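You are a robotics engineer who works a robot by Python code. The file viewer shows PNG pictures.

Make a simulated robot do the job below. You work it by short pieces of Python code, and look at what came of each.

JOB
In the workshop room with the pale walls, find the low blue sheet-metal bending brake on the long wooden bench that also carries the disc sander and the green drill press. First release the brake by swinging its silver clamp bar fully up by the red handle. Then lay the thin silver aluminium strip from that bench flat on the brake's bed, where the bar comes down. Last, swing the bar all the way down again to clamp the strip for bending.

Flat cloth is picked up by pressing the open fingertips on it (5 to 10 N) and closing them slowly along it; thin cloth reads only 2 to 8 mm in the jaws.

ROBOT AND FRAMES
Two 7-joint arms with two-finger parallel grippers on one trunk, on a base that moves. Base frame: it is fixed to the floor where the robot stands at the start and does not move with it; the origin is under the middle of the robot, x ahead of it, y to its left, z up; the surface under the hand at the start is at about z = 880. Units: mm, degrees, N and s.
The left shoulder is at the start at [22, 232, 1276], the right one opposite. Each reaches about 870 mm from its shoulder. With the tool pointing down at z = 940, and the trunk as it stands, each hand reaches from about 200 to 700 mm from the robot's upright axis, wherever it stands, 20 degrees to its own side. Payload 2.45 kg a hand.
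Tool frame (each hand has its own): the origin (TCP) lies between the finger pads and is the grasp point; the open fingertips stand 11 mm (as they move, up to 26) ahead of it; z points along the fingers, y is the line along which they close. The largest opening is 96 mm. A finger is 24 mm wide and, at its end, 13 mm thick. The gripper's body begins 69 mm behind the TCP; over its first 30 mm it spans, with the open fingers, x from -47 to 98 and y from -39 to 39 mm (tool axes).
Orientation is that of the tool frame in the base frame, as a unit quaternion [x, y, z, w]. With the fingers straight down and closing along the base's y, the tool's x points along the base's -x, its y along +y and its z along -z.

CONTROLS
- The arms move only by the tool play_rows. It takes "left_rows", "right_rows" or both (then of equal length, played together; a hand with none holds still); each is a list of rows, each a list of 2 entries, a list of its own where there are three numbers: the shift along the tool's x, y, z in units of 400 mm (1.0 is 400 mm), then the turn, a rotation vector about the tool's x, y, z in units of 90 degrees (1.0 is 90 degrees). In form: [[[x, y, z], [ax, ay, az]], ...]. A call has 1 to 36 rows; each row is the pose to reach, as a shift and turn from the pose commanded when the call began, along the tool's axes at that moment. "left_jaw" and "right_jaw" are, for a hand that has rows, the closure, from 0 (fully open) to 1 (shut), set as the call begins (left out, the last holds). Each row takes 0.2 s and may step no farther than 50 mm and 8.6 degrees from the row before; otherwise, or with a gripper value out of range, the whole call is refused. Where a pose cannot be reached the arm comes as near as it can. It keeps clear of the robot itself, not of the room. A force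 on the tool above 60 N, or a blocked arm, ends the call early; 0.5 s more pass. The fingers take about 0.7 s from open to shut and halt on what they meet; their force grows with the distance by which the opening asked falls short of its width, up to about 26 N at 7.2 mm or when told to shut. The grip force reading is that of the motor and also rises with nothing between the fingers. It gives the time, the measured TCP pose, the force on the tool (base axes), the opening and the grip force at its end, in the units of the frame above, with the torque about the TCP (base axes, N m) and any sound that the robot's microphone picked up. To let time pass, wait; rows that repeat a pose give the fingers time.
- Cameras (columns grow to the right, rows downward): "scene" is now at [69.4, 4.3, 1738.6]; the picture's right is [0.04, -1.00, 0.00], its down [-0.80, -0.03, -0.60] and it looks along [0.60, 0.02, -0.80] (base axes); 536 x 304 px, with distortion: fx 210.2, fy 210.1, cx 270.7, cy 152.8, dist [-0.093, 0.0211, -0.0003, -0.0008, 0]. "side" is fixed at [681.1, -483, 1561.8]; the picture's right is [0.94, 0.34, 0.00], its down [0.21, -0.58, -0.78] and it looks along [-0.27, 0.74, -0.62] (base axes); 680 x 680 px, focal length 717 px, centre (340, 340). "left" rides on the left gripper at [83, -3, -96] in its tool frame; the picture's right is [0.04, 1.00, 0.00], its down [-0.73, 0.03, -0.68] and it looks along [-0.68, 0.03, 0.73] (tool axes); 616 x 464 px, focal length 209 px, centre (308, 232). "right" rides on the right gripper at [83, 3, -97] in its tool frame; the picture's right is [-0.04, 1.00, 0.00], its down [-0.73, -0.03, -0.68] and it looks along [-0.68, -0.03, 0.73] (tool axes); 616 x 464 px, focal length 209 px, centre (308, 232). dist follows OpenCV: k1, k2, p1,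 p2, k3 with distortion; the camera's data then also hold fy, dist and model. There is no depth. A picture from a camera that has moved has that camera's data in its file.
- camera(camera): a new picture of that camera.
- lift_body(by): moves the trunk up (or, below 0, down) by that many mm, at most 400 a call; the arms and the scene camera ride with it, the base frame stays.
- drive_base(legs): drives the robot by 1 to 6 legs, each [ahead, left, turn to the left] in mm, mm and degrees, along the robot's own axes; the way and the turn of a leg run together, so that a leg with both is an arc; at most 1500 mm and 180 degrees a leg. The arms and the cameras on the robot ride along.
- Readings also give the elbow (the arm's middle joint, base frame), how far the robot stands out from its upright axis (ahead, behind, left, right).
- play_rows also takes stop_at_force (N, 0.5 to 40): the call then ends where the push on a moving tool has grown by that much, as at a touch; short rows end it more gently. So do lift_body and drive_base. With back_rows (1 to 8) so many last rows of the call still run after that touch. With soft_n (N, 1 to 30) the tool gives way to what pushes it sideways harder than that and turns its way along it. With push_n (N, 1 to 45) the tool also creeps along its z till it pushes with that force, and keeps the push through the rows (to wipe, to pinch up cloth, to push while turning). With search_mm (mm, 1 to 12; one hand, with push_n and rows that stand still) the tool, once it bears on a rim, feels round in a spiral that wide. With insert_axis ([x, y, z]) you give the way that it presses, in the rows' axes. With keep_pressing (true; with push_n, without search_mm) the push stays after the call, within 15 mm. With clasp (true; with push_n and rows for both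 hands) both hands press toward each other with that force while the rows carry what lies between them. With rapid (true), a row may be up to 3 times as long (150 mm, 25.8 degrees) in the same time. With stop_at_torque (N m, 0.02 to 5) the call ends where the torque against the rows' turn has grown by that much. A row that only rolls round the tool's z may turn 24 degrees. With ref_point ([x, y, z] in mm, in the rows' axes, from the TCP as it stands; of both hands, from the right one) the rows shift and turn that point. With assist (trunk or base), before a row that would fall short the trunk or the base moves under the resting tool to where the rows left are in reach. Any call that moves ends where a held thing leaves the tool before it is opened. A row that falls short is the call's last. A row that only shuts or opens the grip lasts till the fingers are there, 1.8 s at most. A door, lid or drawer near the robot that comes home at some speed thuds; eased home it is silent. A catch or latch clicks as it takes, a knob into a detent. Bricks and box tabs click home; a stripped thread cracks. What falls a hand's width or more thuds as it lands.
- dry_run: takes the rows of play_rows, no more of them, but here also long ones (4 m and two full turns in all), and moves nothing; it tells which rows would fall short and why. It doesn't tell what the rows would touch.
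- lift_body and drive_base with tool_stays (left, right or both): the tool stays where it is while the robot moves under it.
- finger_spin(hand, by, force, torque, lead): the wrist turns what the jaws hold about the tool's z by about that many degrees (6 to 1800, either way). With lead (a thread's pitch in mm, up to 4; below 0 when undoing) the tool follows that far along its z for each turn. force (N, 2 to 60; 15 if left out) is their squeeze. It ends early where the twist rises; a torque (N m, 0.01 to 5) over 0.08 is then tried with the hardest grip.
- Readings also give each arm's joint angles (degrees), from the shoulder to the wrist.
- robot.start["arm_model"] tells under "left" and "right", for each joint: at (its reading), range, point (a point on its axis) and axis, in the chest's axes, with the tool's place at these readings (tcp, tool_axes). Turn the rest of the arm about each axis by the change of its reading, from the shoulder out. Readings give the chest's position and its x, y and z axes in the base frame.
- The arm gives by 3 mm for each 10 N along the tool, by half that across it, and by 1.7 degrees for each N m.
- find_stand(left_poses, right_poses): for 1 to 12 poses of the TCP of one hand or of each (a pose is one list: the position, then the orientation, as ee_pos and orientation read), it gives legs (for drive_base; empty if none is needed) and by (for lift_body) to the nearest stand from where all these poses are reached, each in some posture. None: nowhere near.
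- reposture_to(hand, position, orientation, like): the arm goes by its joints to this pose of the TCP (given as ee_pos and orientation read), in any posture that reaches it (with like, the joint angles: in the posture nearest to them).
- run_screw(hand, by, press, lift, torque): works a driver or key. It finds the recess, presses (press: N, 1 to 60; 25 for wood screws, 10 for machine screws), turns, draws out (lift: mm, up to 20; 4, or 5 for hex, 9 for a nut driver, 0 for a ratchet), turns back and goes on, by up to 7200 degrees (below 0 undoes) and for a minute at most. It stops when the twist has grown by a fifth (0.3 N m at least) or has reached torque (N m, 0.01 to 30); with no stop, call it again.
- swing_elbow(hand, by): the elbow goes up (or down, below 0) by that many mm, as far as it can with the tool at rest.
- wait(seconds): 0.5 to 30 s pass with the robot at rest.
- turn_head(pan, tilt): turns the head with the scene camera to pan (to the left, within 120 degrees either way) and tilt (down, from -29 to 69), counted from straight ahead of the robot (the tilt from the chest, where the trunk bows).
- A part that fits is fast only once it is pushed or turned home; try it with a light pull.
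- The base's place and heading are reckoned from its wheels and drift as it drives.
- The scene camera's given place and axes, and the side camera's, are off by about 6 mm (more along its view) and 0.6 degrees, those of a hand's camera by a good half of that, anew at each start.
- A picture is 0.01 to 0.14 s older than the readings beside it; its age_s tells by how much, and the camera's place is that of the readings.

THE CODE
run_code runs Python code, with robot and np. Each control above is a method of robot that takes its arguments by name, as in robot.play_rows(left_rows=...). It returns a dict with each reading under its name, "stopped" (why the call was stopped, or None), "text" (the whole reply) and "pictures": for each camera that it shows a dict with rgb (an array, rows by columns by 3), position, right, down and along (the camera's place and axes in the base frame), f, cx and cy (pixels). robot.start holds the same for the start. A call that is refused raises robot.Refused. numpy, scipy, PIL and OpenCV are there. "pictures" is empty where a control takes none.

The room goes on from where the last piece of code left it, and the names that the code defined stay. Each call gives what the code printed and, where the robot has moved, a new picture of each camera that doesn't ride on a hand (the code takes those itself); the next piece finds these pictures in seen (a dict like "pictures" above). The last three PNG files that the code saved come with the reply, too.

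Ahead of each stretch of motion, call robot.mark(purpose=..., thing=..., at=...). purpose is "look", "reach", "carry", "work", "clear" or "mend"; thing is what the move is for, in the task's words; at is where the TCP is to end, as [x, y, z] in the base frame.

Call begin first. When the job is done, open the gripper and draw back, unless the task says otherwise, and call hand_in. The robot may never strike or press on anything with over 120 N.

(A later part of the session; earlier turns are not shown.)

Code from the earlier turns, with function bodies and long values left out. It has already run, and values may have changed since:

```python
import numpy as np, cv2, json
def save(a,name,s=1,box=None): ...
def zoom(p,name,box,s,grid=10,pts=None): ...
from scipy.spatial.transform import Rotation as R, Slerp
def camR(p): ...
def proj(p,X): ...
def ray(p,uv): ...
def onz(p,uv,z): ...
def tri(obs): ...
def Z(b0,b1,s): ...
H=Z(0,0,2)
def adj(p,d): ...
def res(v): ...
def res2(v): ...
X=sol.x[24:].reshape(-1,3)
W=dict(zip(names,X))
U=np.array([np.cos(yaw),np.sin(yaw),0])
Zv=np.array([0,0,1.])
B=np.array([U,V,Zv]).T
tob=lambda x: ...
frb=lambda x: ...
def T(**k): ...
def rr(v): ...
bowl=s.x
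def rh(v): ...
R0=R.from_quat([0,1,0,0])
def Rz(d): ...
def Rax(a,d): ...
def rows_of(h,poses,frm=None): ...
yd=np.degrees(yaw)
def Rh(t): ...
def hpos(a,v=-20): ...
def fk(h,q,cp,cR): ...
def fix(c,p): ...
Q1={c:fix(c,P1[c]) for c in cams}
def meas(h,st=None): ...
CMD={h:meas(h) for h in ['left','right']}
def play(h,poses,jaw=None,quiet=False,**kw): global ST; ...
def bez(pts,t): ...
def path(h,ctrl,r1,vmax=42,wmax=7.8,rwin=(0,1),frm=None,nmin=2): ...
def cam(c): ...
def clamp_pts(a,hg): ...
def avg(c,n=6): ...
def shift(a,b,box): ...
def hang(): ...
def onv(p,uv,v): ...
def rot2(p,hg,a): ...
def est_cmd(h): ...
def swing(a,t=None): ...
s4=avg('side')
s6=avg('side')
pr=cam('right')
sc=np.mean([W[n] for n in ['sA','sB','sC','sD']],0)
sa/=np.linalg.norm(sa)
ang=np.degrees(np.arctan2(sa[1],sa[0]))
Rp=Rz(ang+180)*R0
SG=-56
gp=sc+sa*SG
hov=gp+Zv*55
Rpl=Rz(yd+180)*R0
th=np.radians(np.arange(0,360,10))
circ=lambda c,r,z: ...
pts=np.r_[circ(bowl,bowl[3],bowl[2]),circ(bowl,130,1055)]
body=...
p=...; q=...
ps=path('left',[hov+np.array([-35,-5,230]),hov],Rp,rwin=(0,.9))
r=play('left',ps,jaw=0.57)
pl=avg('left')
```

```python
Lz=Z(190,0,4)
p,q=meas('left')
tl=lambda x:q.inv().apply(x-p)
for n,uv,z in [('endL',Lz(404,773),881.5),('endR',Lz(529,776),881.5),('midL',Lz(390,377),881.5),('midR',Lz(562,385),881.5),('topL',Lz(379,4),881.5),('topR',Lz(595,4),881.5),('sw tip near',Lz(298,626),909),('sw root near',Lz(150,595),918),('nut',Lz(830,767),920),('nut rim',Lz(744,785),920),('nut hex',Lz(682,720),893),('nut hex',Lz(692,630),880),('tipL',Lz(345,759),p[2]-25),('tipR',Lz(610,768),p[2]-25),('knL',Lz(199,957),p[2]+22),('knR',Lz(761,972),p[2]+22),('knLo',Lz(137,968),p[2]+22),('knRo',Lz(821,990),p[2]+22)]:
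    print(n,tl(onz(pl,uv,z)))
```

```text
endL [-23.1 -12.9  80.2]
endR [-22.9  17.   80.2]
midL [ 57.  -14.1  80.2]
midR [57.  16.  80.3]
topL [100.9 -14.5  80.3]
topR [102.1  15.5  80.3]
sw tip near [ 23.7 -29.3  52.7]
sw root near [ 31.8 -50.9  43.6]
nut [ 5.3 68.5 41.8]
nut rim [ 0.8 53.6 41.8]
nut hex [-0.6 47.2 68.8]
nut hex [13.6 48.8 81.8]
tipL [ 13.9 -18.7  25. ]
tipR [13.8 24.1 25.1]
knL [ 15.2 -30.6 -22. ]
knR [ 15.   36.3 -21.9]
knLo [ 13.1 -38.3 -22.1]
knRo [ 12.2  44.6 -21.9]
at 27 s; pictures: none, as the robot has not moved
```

```python
Rp2=Rz(0.5)*Rp
g2=gp+Rp.apply([-3,-0.8,0])
zs=[957,952,947,942,937,932,927,922,917.5,914,911.5,910,909,908,907,906,905,904,903,902,901]
ps=[]
for z in zs:
    k=min(1,(961-z)/20);w=hov*(1-k)+g2*k;w[2]=z;ps.append((w,Rz(.5*k)*Rp))
r=play('left',ps,stop_at_force=3.5)
pl=avg('left',3);zoom(pl,'b.png',(170,0,450,300),4,20)
```

```text
t: 31.9
left_ee_pos: [461.2, 514.0, 905.4]
left_orientation: [0.876, -0.482, 0.004, 0.0]
left_wrist_force: [0.2, 0.3, -0.2]
left_wrist_torque: [0.02, 0.01, 0.0]
left_gripper_width: 41.0
left_finger_force: 0.0
left_joint angles: [89.3, 64.6, -115.4, 92.5, -92.1, 63.1, -35.1]
left_elbow: [184.2, 587.9, 1258.1]
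left joints allow a turn about the tool's z of: [130.0, -200.0]
robot x, y, heading: [46.6, 44.5, 5.9]
chest position: [53.0, 46.3, 1273.5]
stopped in row 21 (left hand): the force on the tool changed by as much as was asked; the commanded pose now lies on the row's line, as far along as the tool got
brake frame [-29.3 546.7 905.4] err [1.  0.8 4.4] [-0.2 -0.4 -0.4]
at 32 s; pictures: scene, side, b.png
```

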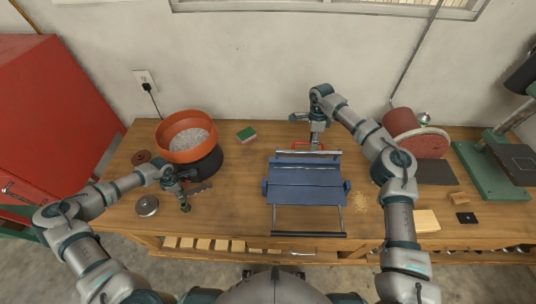

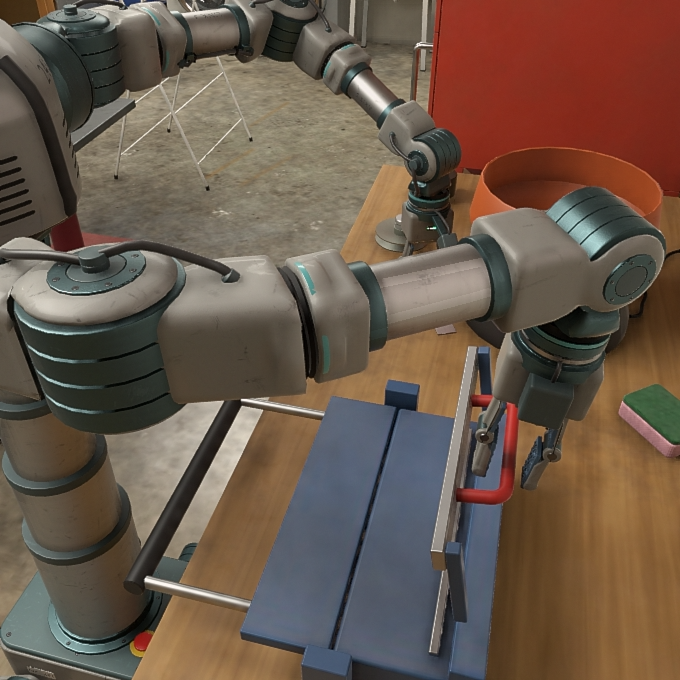

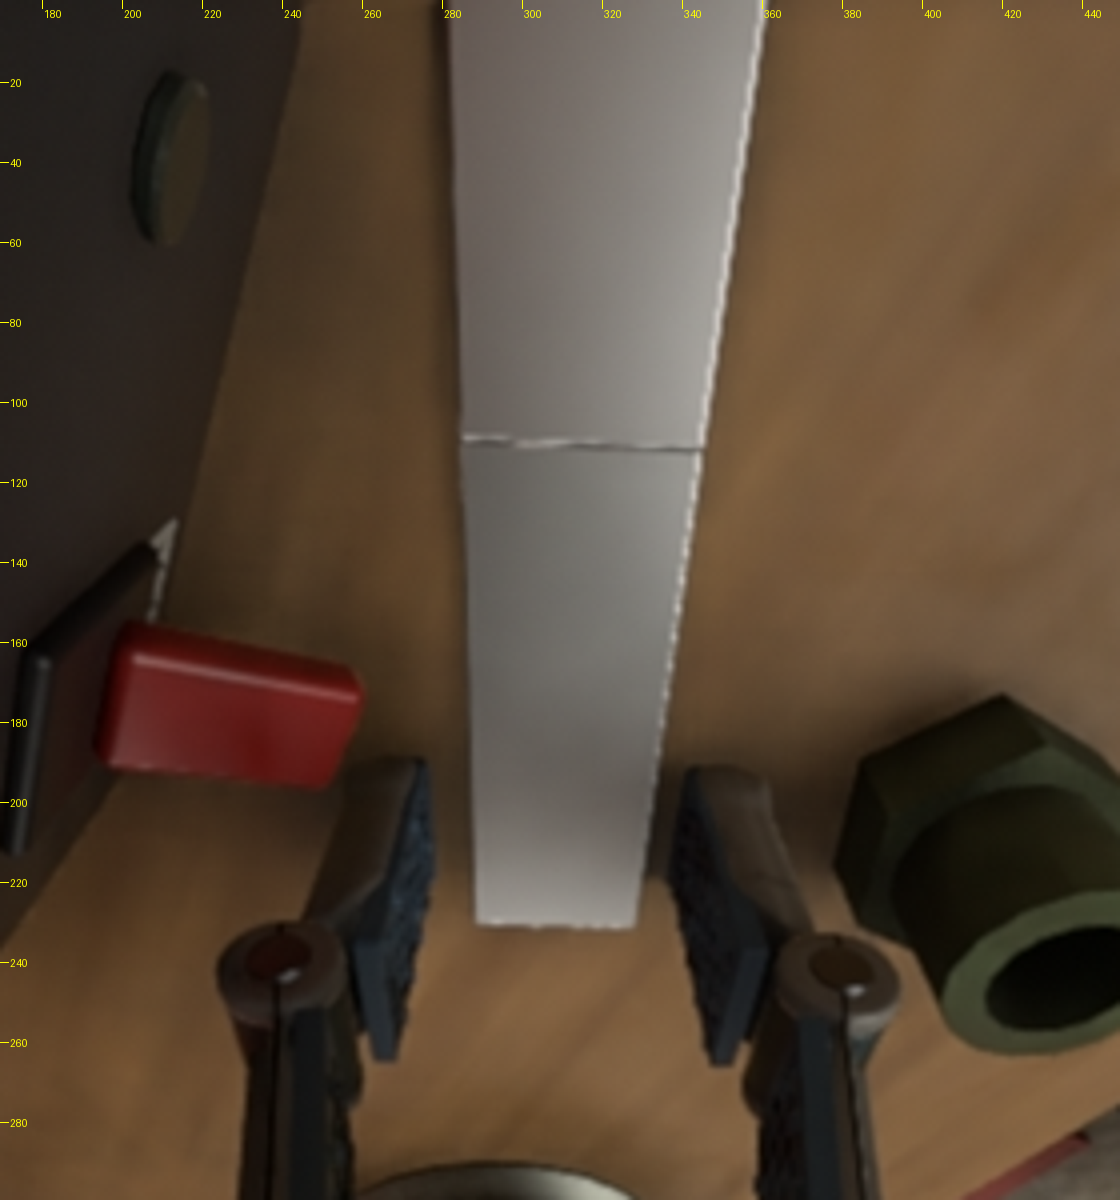

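```python
p,q=CMD['left']
r=play('left',[(p-Zv*0.9,q)]*4,jaw=1.0)
pl=avg('left',3);zoom(pl,'b.png',(170,0,450,300),4,20);PG=pl
```

```text
t: 33.0
left_ee_pos: [461.0, 512.9, 905.9]
left_orientation: [0.876, -0.482, 0.003, 0.0]
left_wrist_force: [-1.4, -0.3, 5.2]
left_mean force: [-1.45, -1.11, 3.64]
left_wrist_torque: [0.01, 0.09, 0.02]
left_gripper_width: 30.1
left_finger_force: 26.3
left_joint angles: [89.3, 64.6, -115.4, 92.6, -91.9, 63.2, -35.1]
left_elbow: [181.4, 593.5, 1257.8]
left joints allow a turn about the tool's z of: [130.0, -200.0]
robot x, y, heading: [46.6, 44.5, 5.9]
chest position: [51.4, 45.9, 1273.7]
brake frame [-29.6 545.6 905.9] err [-0.3 -1.1  1.4] [0.1 0.1 0. ]
at 33 s; pictures: scene, side, b.png
```

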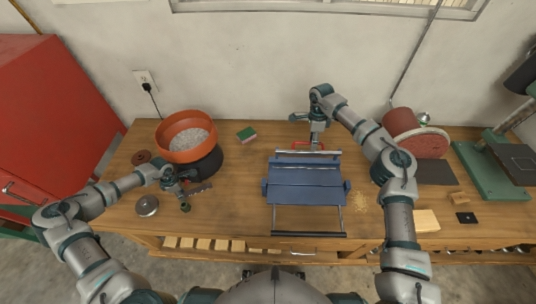

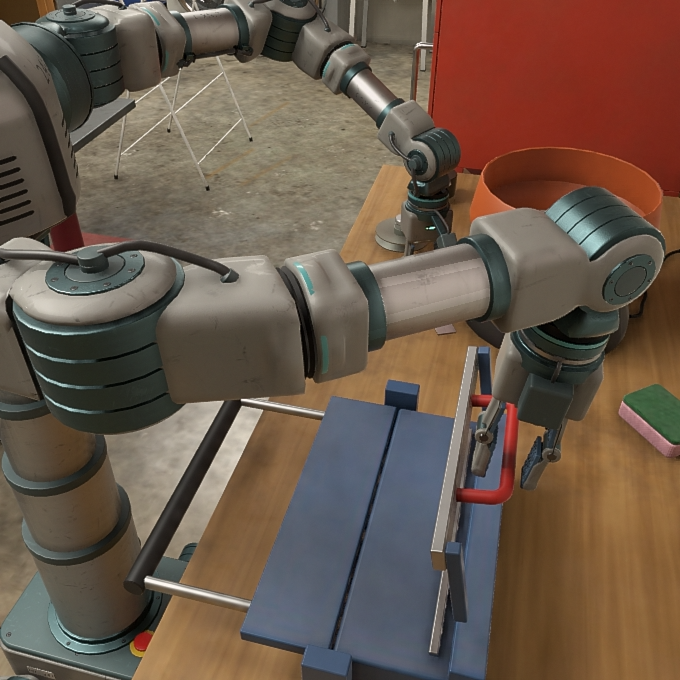

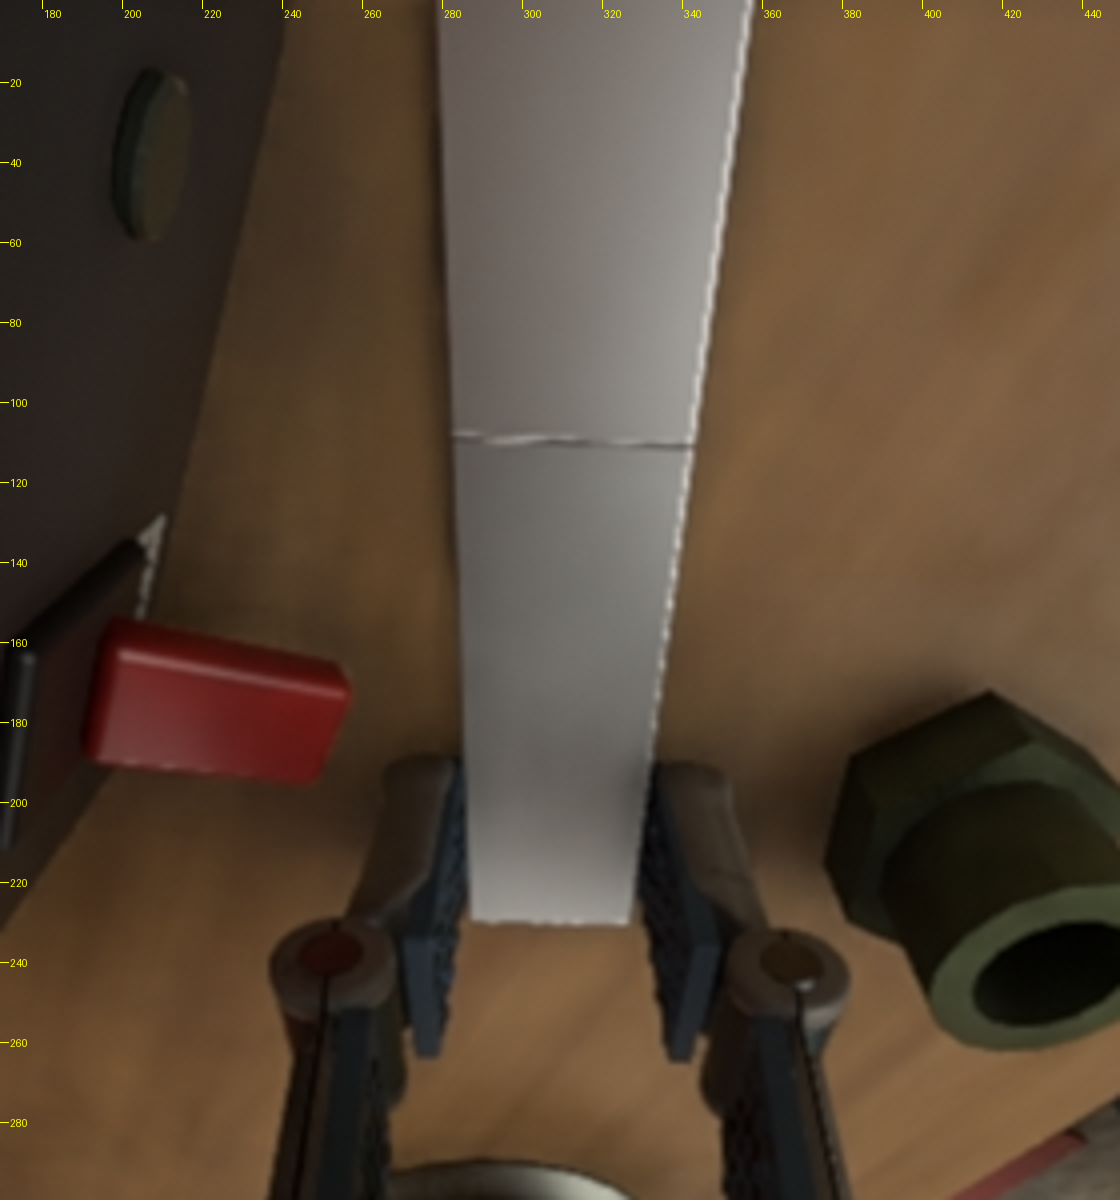

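```python
GP=meas('left');p,q=GP
Lz=Z(170,0,4)
tl=lambda x:q.inv().apply(x-p)
for n,uv in [('endL',Lz(471,919)),('endR',Lz(629,925)),('midL',Lz(453,435)),('midR',Lz(695,446)),('topL',Lz(438,4)),('topR',Lz(753,4)),('tipL',Lz(462,757)),('tipR',Lz(655,764))]: print(n,tl(onz(PG,uv,881.3)))
VP=10
robot.mark(purpose='carry',thing='thin silver aluminium strip',at=frb([-58,VP,986]).tolist())
p,q=CMD['left']
r=play('left',path('left',[p+Zv*58-U*2],q,vmax=16))
pl=avg('left',3);zoom(pl,'b.png',(170,0,450,300),4,20)
```

```text
endL [-22.9 -12.6  24.5]
endR [-23.3  17.5  24.4]
midL [ 58.2 -12.8  24.9]
midR [58.1 17.6 24.9]
topL [ 94.5 -12.7  25.1]
topR [95.7 17.3 25.1]
tipL [ 12.3 -13.2  24.7]
tipR [12.2 18.2 24.6]
t: 34.4
left_ee_pos: [458.0, 512.6, 963.4]
left_orientation: [0.876, -0.482, 0.002, 0.001]
left_wrist_force: [-0.7, -0.2, 0.3]
left_wrist_torque: [0.02, 0.03, 0.0]
left_gripper_width: 30.1
left_finger_force: 25.8
left_joint angles: [94.7, 68.0, -112.4, 97.1, -90.9, 71.0, -34.7]
left_elbow: [167.5, 597.7, 1276.5]
left joints allow a turn about the tool's z of: [130.0, -200.0]
robot x, y, heading: [46.6, 44.5, 5.9]
chest position: [53.3, 47.0, 1273.6]
brake frame [-32.6 545.6 963.4] err [-1.3 -1.1  0.9] [ 0.   0.3 -0. ]
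at 34 s; pictures: scene, side, b.png
```

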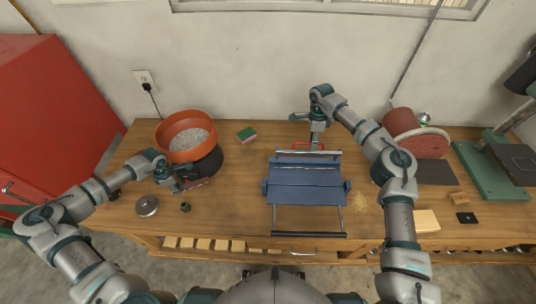

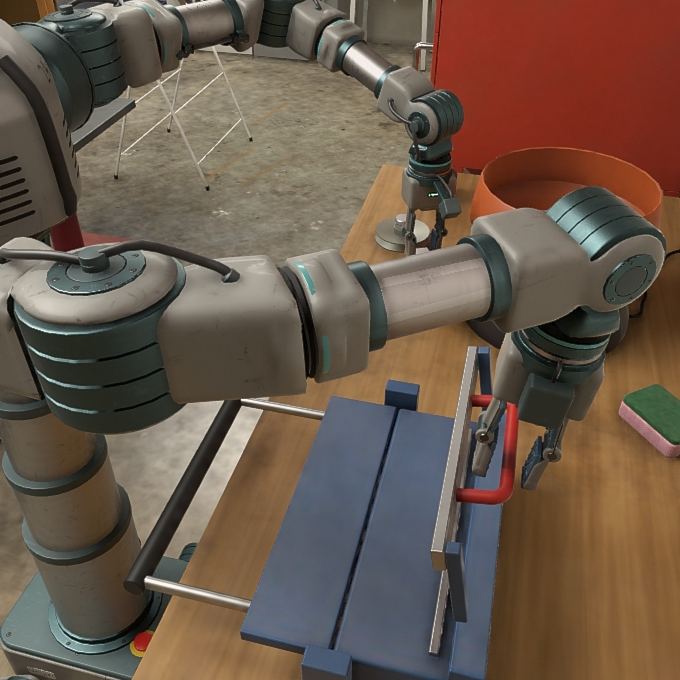

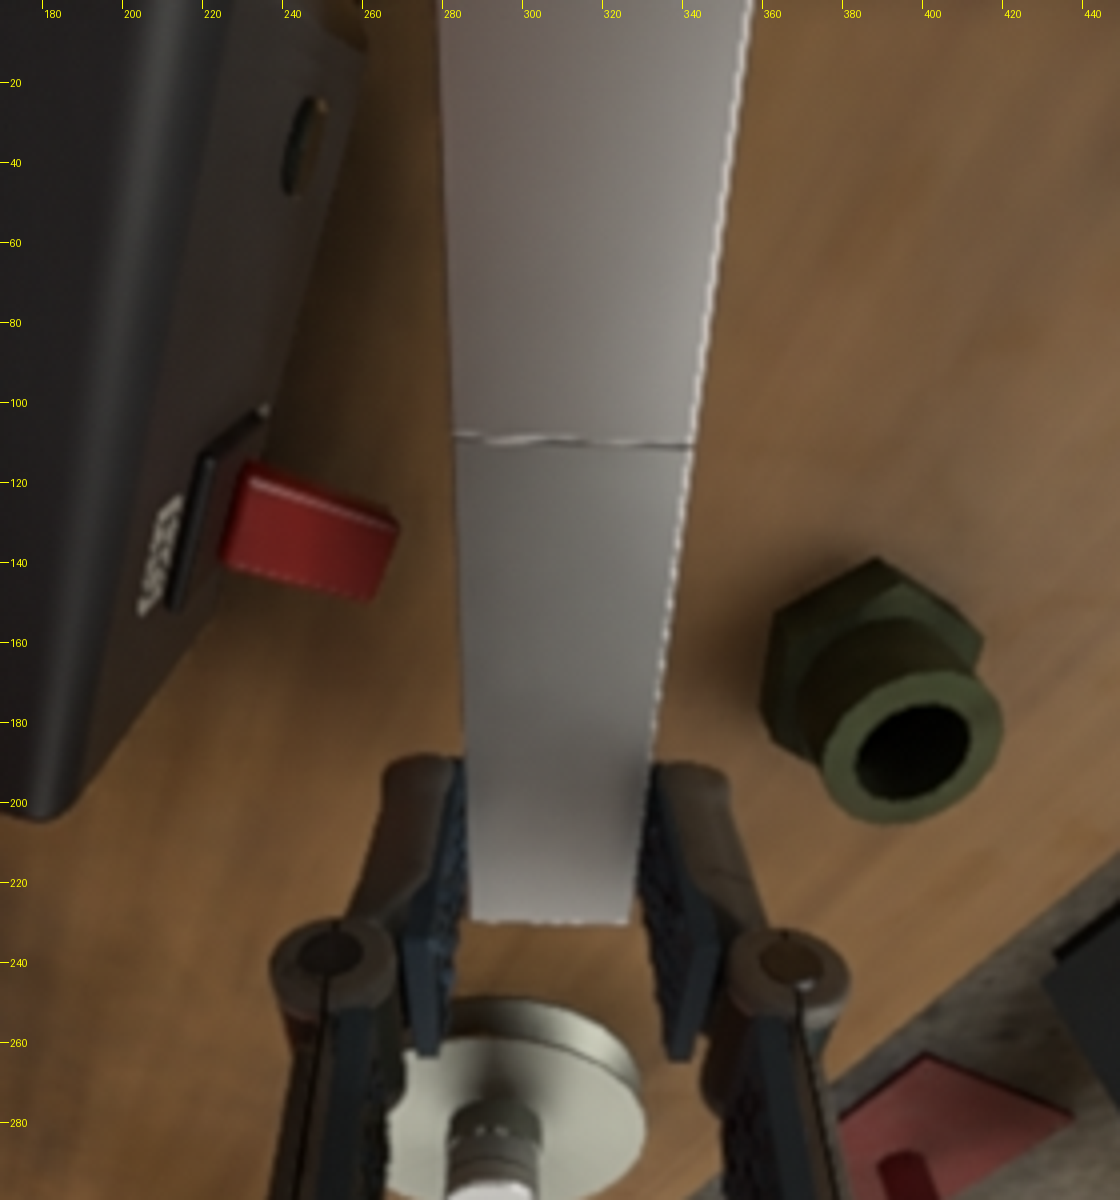

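```python
p,q=GP
gy=np.degrees(np.arctan2(*q.apply([1,0,0])[[1,0]]))
Rpl=Rz(yd-gy)*q
ps=path('left',[frb([-80,535,1060]),frb([-80,250,1070]),frb([-61,VP,1065]),frb([-61,VP,1003])],Rpl,vmax=38,rwin=(.25,.92))
for p,q in ps:
    w=p+q.apply(np.r_[body,[[138,15,26],[138,-15,26]]])
    print(tob(p),tob(w[-1]),round((np.linalg.norm(w[:,:2]-bowl[:2],axis=1)-136).min()))
d=robot.dry_run(left_rows=rows_of('left',ps))['text'];print(d)
if d.startswith('every'):
    r=play('left',ps)
    pl=avg('left',3);save(pl['rgb'],'a.png',2)
    s7=avg('side');zoom(s7,'b.png',(280,400,520,620),5,20)
    pr=avg('right',3);zoom(pr,'c.png',(100,0,380,260),4,20)
```

```text
[-32.8 546.2 965.7] [ 42.2 429.2 940.7] 17
[-37.4 543.4 974.9] [ 37.6 426.4 949.9] 22
[-44.2 534.6 988.8] [ 30.8 417.6 963.8] 29
[ -51.6  516.6 1004.3] [ 23.4 399.6 979.3] 38
[ -58.3  488.8 1018.8] [ 16.8 371.8 993.9] 46
[ -63.4  453.9 1030.7] [  12.8  337.6 1005.8] 56
[ -66.8  417.6 1039.3] [  14.5  304.8 1014.3] 71
[ -69.   380.7 1045.6] [  20.9  274.7 1020.6] 89
[ -70.3  343.5 1050.2] [  29.6  246.8 1025.2] 111
[ -70.9  306.2 1053.3] [  37.9  219.8 1028.3] 135
[ -71.   268.8 1055.2] [  45.8  193.5 1030.2] 161
[ -70.7  231.3 1055.9] [  53.   167.9 1030.9] 189
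[ -69.9  193.8 1055.5] [  59.4  142.9 1030.4] 219
[ -68.8  156.4 1053.8] [  64.9  118.4 1028.6] 249
[ -67.3  119.1 1050.4] [  69.5   94.5 1025.3] 281
[ -65.5   82.3 1044.9] [  73.    71.3 1019.7] 313
[ -63.8   51.2 1037.2] [  75.2   53.2 1012. ] 341
[ -62.3   28.3 1027.5] [  76.2   39.2 1002.3] 357
[ -61.4   14.7 1016.2] [ 76.8  29.5 991. ] 367
[ -61.    10.3 1006.6] [ 77.1  25.4 981.3] 371
[ -61.   10. 1003.] [ 77.1  25.1 977.8] 371
every row is in reach
t: 39.8
left_ee_pos: [486.4, -23.8, 1000.4]
left_orientation: [0.998, 0.055, 0.001, -0.005]
left_wrist_force: [0.1, 0.4, -0.2]
left_wrist_torque: [0.02, 0.03, -0.01]
left_gripper_width: 30.1
left_finger_force: 26.1
left_joint angles: [93.8, -2.5, -104.9, 82.5, -85.0, 76.1, 84.2]
left_elbow: [388.5, 270.3, 1285.1]
left joints allow a turn about the tool's z of: [250.0, -90.0]
robot x, y, heading: [46.6, 44.5, 5.9]
chest position: [53.8, 43.2, 1273.2]
brake frame [ -59.5    9.1 1000.4] err [ 1.5 -0.9 -2.6] [0.4 0.2 0.4]
at 40 s; pictures: scene, side, a.png, b.png, c.png
```

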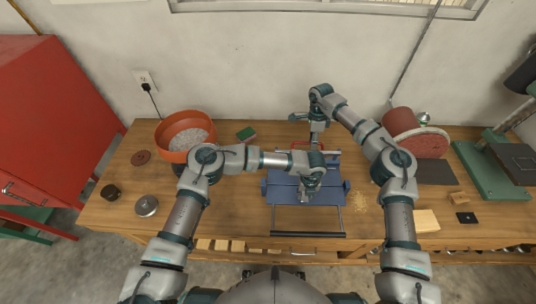

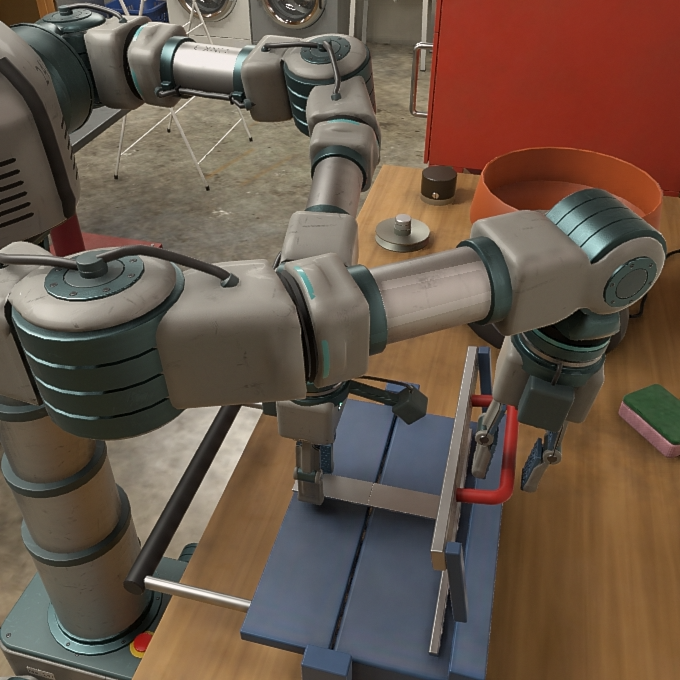

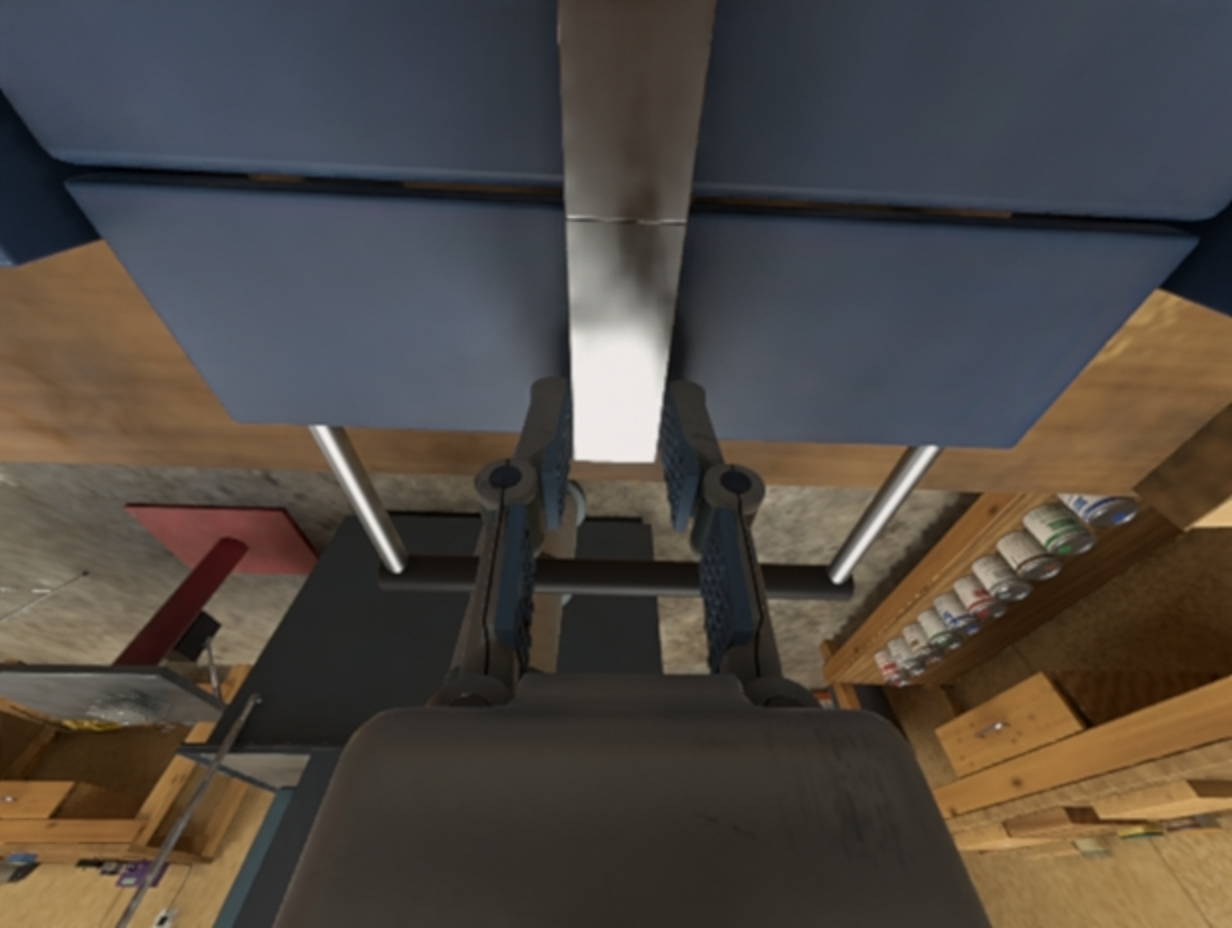

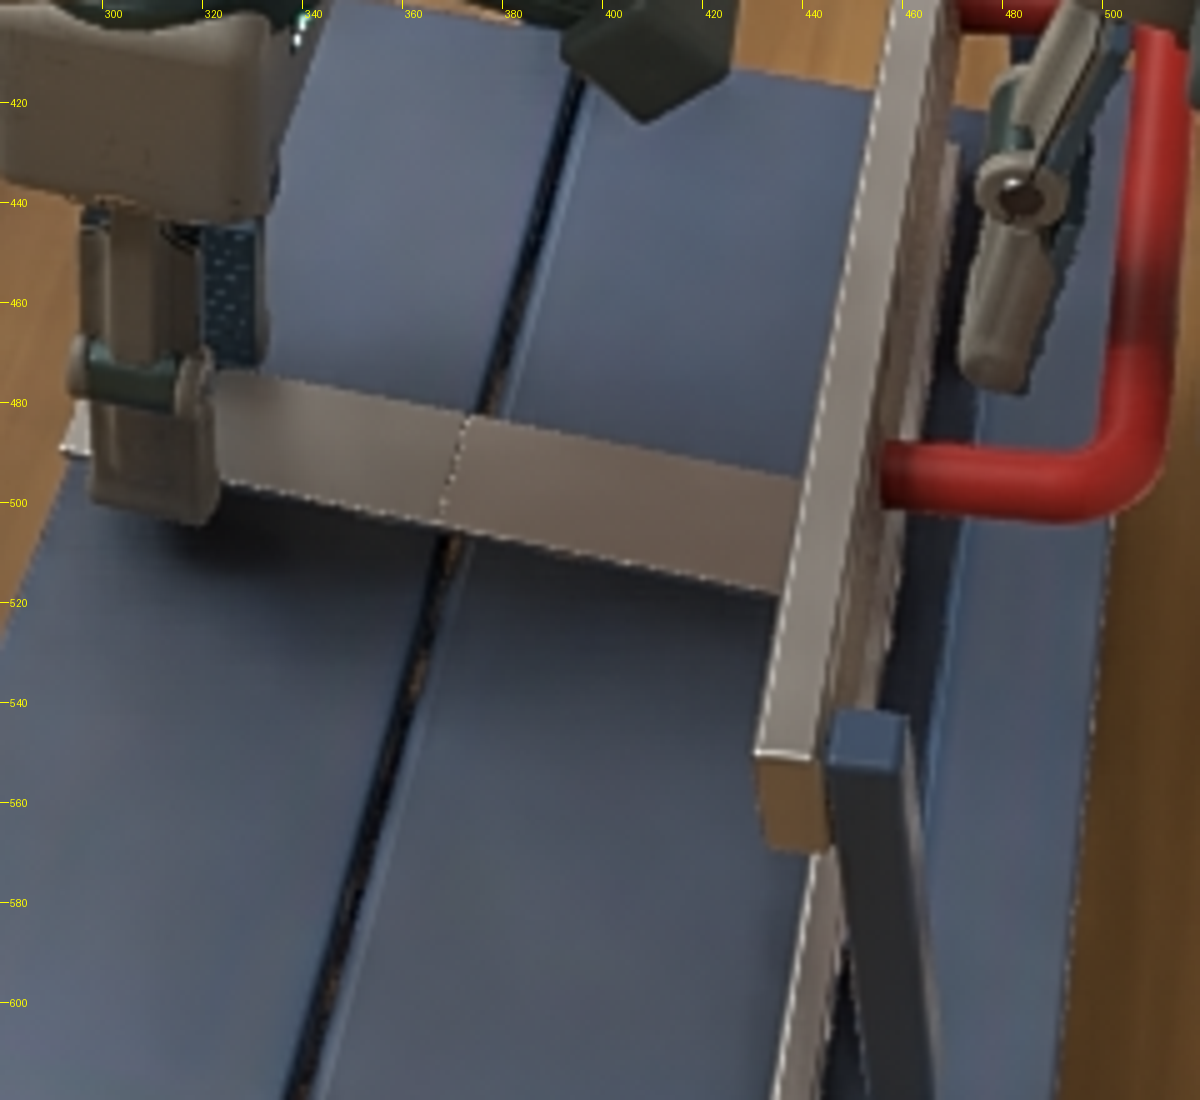

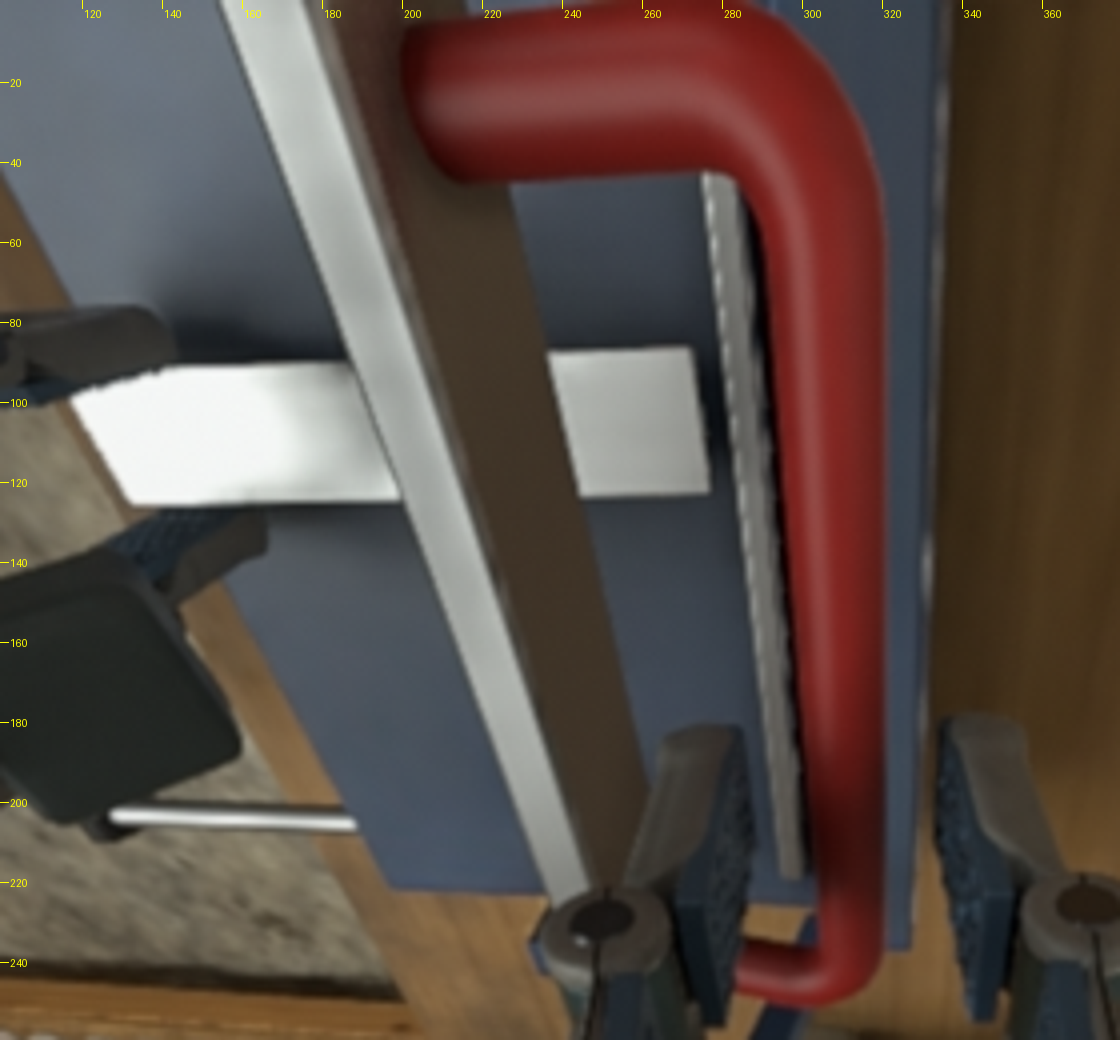

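```python
Rz_=Z(100,0,4)
for n,uv,z in [('end1',Rz_(692,347),975.5),('end2',Rz_(711,491),975.5),('gauge',Rz_(718,350),966),('gauge',Rz_(735,495),966),('gauge',Rz_(700,175),966),('gauge',Rz_(780,875),966)]:print(n,tob(onz(pr,uv,z)))
for n,uv,z in [('leaf back',H(66,181),959.5),('leaf back',H(560,202),959.5),('leaf back',H(1198,237),959.5),('bed front',H(100,166),958.5),('bed front',H(560,187),958.5),('bed front',H(1150,219),958.5),('leafF',H(235,422),959.5),('leafF',H(1012,447),959.5),('line',H(566,217),976),('line',H(687,223),976)]:print(n,tob(onz(pl,uv,z)))
```

```text
end1 [ 80.   26.7 975.5]
end2 [ 80.   -3.4 975.5]
gauge [ 83.5  24.5 966. ]
gauge [ 83.6  -7.1 966. ]
gauge [ 84.   55.2 966. ]
gauge [  84.2 -136.3  966. ]
leaf back [  0.7 158.2 959.5]
leaf back [  1.8  25.3 959.5]
leaf back [   1.3 -156.9  959.5]
bed front [  4.3 147.4 958.5]
bed front [  5.1  25.3 958.5]
bed front [   4.9 -140.3  958.5]
leafF [-80.1 158.7 959.5]
leafF [ -77.4 -157.3  959.5]
line [  1.8  22.1 976. ]
line [  1.8  -7.8 976. ]
at 40 s; pictures: none, as the robot has not moved
```

```python
p,q=CMD['left']
q2=R.from_rotvec(np.radians([-.3,-.1,-.4]))*q
steps=[(0.2,-3),(0.5,-7),(0.9,-10),(1.3,-12),(1.8,-13.3),(2.3,-14),(2.9,-14.3),(3.5,-14.4),(4.1,-14.5),(4.7,-14.5),(5.3,-14.5),(5.9,-14.5)]
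r=play('left',[(p+U*a+Zv*b,q2) for a,b in steps],stop_at_force=3)
print('force uvz',np.array(r['left_wrist_force'])@B)
pl=avg('left',3);zoom(pl,'a.png',(170,0,450,300),4,20)
s7=avg('side');zoom(s7,'b.png',(280,440,460,560),7,20)
pr=avg('right',3);zoom(pr,'c.png',(220,50,330,150),9,10)
```

```text
t: 42.4
left_ee_pos: [491.2, -23.0, 986.2]
left_orientation: [0.999, 0.05, 0.002, -0.002]
left_wrist_force: [-0.4, -0.6, 2.0]
left_wrist_torque: [0.01, -0.06, 0.01]
left_gripper_width: 30.1
left_finger_force: 26.3
left_joint angles: [92.4, -2.6, -105.7, 81.5, -86.1, 74.8, 83.0]
left_elbow: [386.0, 270.0, 1277.3]
left joints allow a turn about the tool's z of: [250.0, -90.0]
robot x, y, heading: [46.6, 44.5, 5.9]
chest position: [53.5, 43.6, 1273.3]
stopped in row 10 (left hand): the force on the tool changed by as much as was asked; the commanded pose now lies on the row's line, as far along as the tool got
brake frame [-54.6   9.4 986.2] err [ 0.5 -0.6 -2.3] [0.3 0.2 0.2]
force uvz [-0.5 -0.6  2. ]
at 42 s; pictures: scene, side, a.png, b.png, c.png
```

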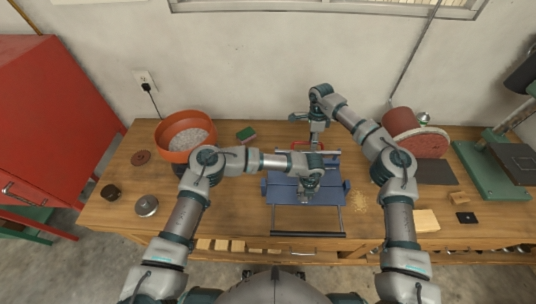

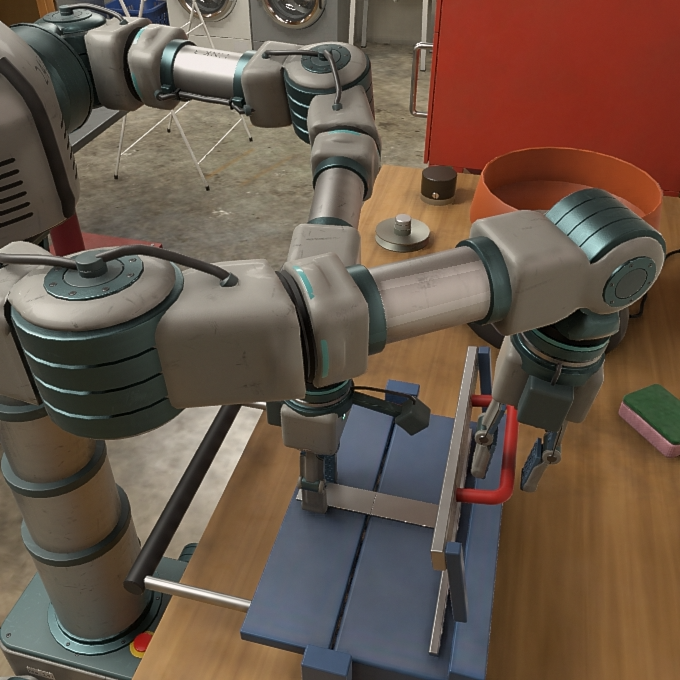

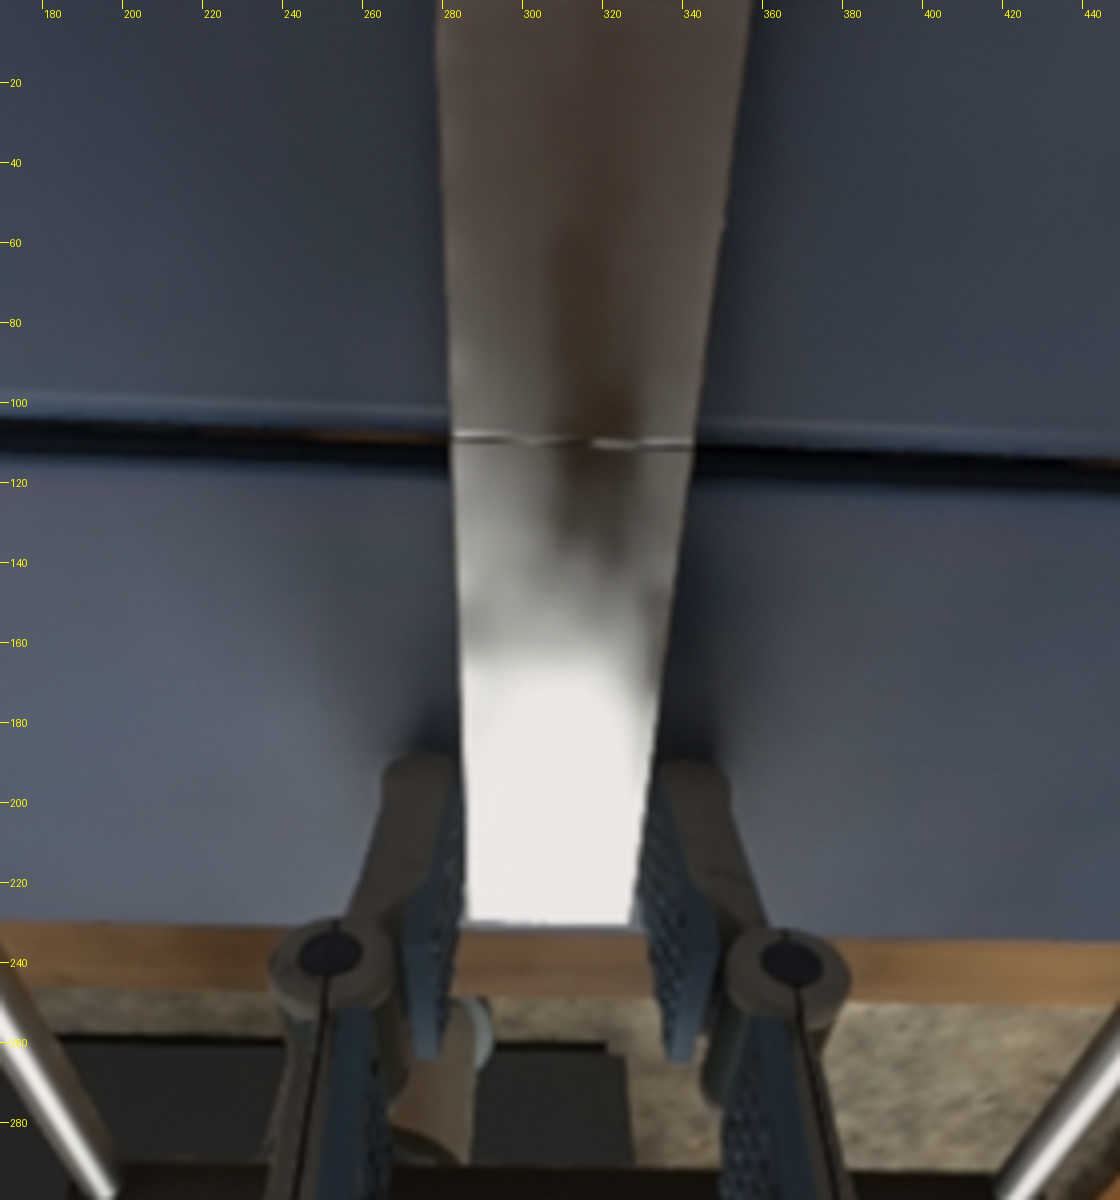

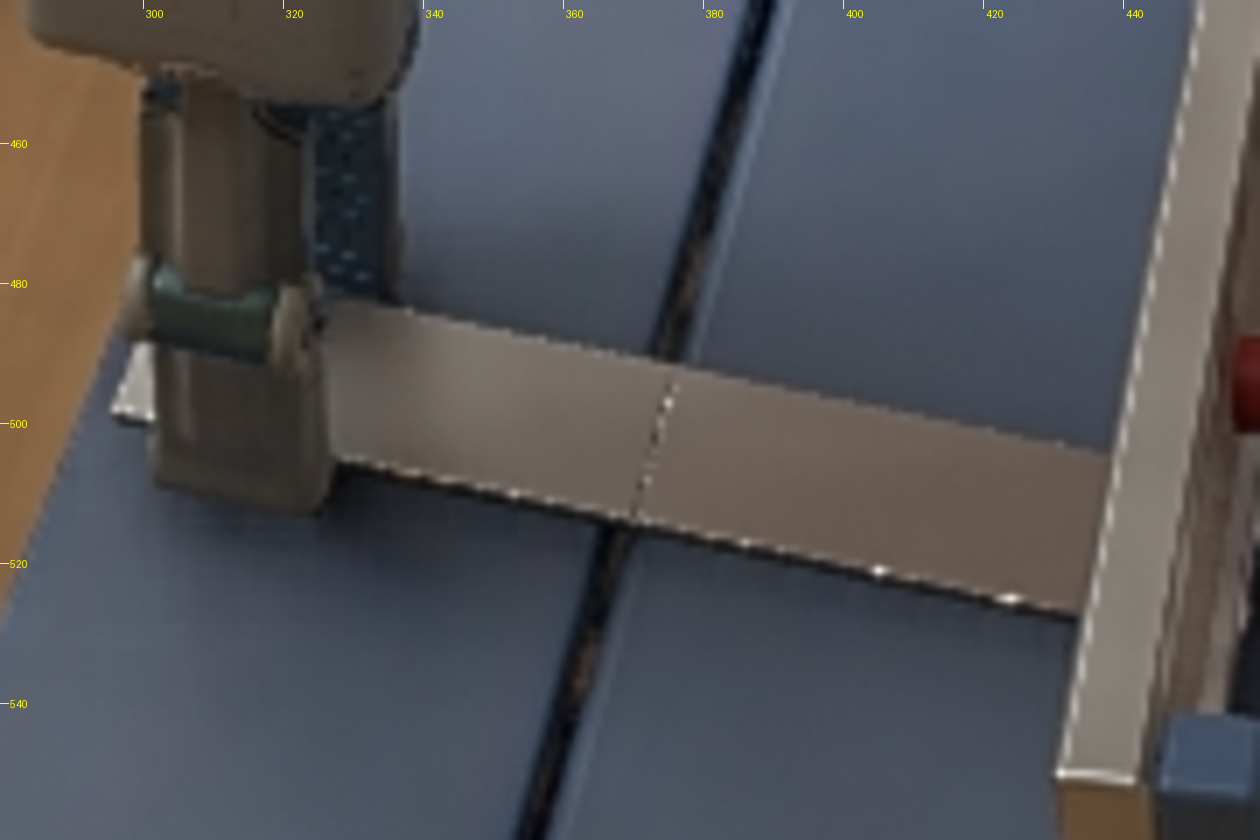

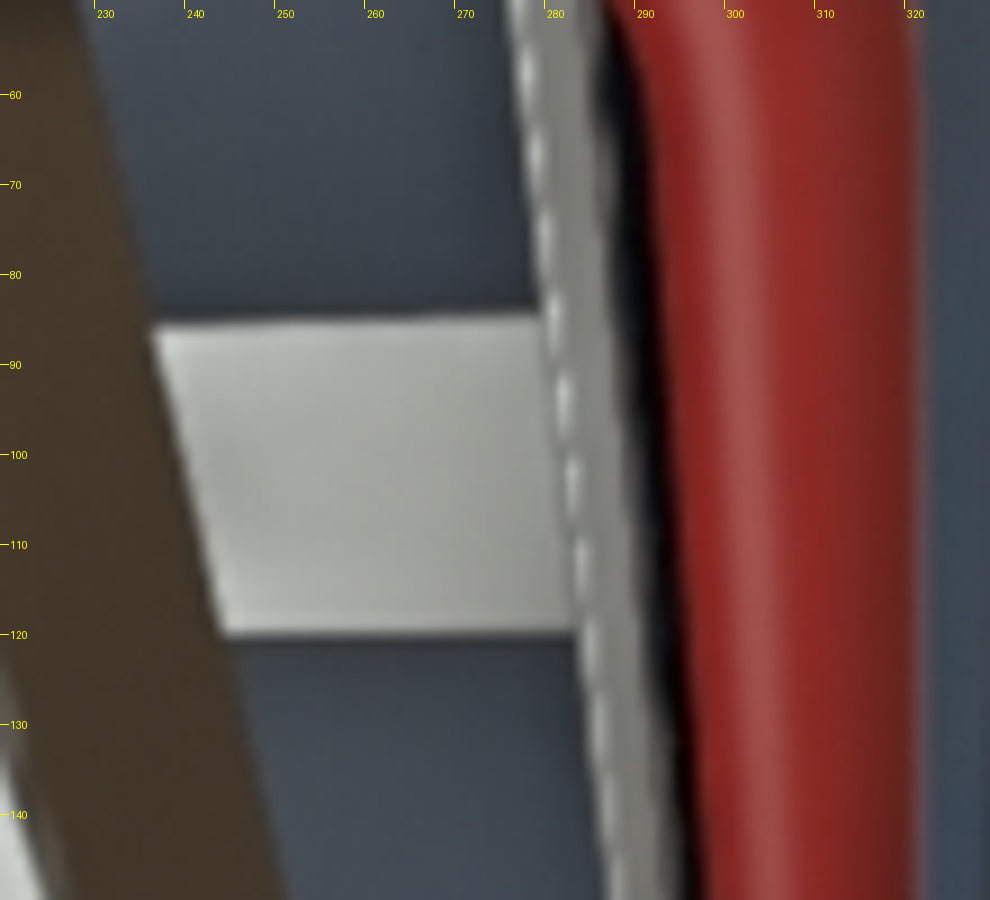

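```python
p,q=CMD['left']
r=play('left',[(p+U*a,q) for a in [.5,1.0,1.5,1.8]],stop_at_force=6)
print('force uvz',np.array(r['left_wrist_force'])@B)
pl=avg('left',3);zoom(pl,'a.png',(240,70,390,250),6,10)
s8=avg('side');print(shift(s7['rgb'],s8['rgb'],(292,480,335,516)))
```

```text
t: 43.4
left_ee_pos: [491.4, -23.2, 986.2]
left_orientation: [0.999, 0.05, 0.002, -0.002]
left_wrist_force: [-5.2, -0.4, 1.7]
left_wrist_torque: [0.02, -0.11, 0.12]
left_gripper_width: 30.1
left_finger_force: 26.0
left_joint angles: [92.4, -2.7, -105.7, 81.2, -86.0, 74.8, 82.9]
left_elbow: [386.2, 266.8, 1276.2]
left joints allow a turn about the tool's z of: [250.0, -90.0]
robot x, y, heading: [46.6, 44.5, 5.9]
chest position: [53.0, 43.6, 1273.3]
brake frame [-54.5   9.2 986.2] err [-1.6 -0.2  0. ] [0. 0. 0.]
force uvz [-5.2  0.1  1.7]
([0.06, 0.16], 0.994)
at 43 s; pictures: scene, side, a.png
```

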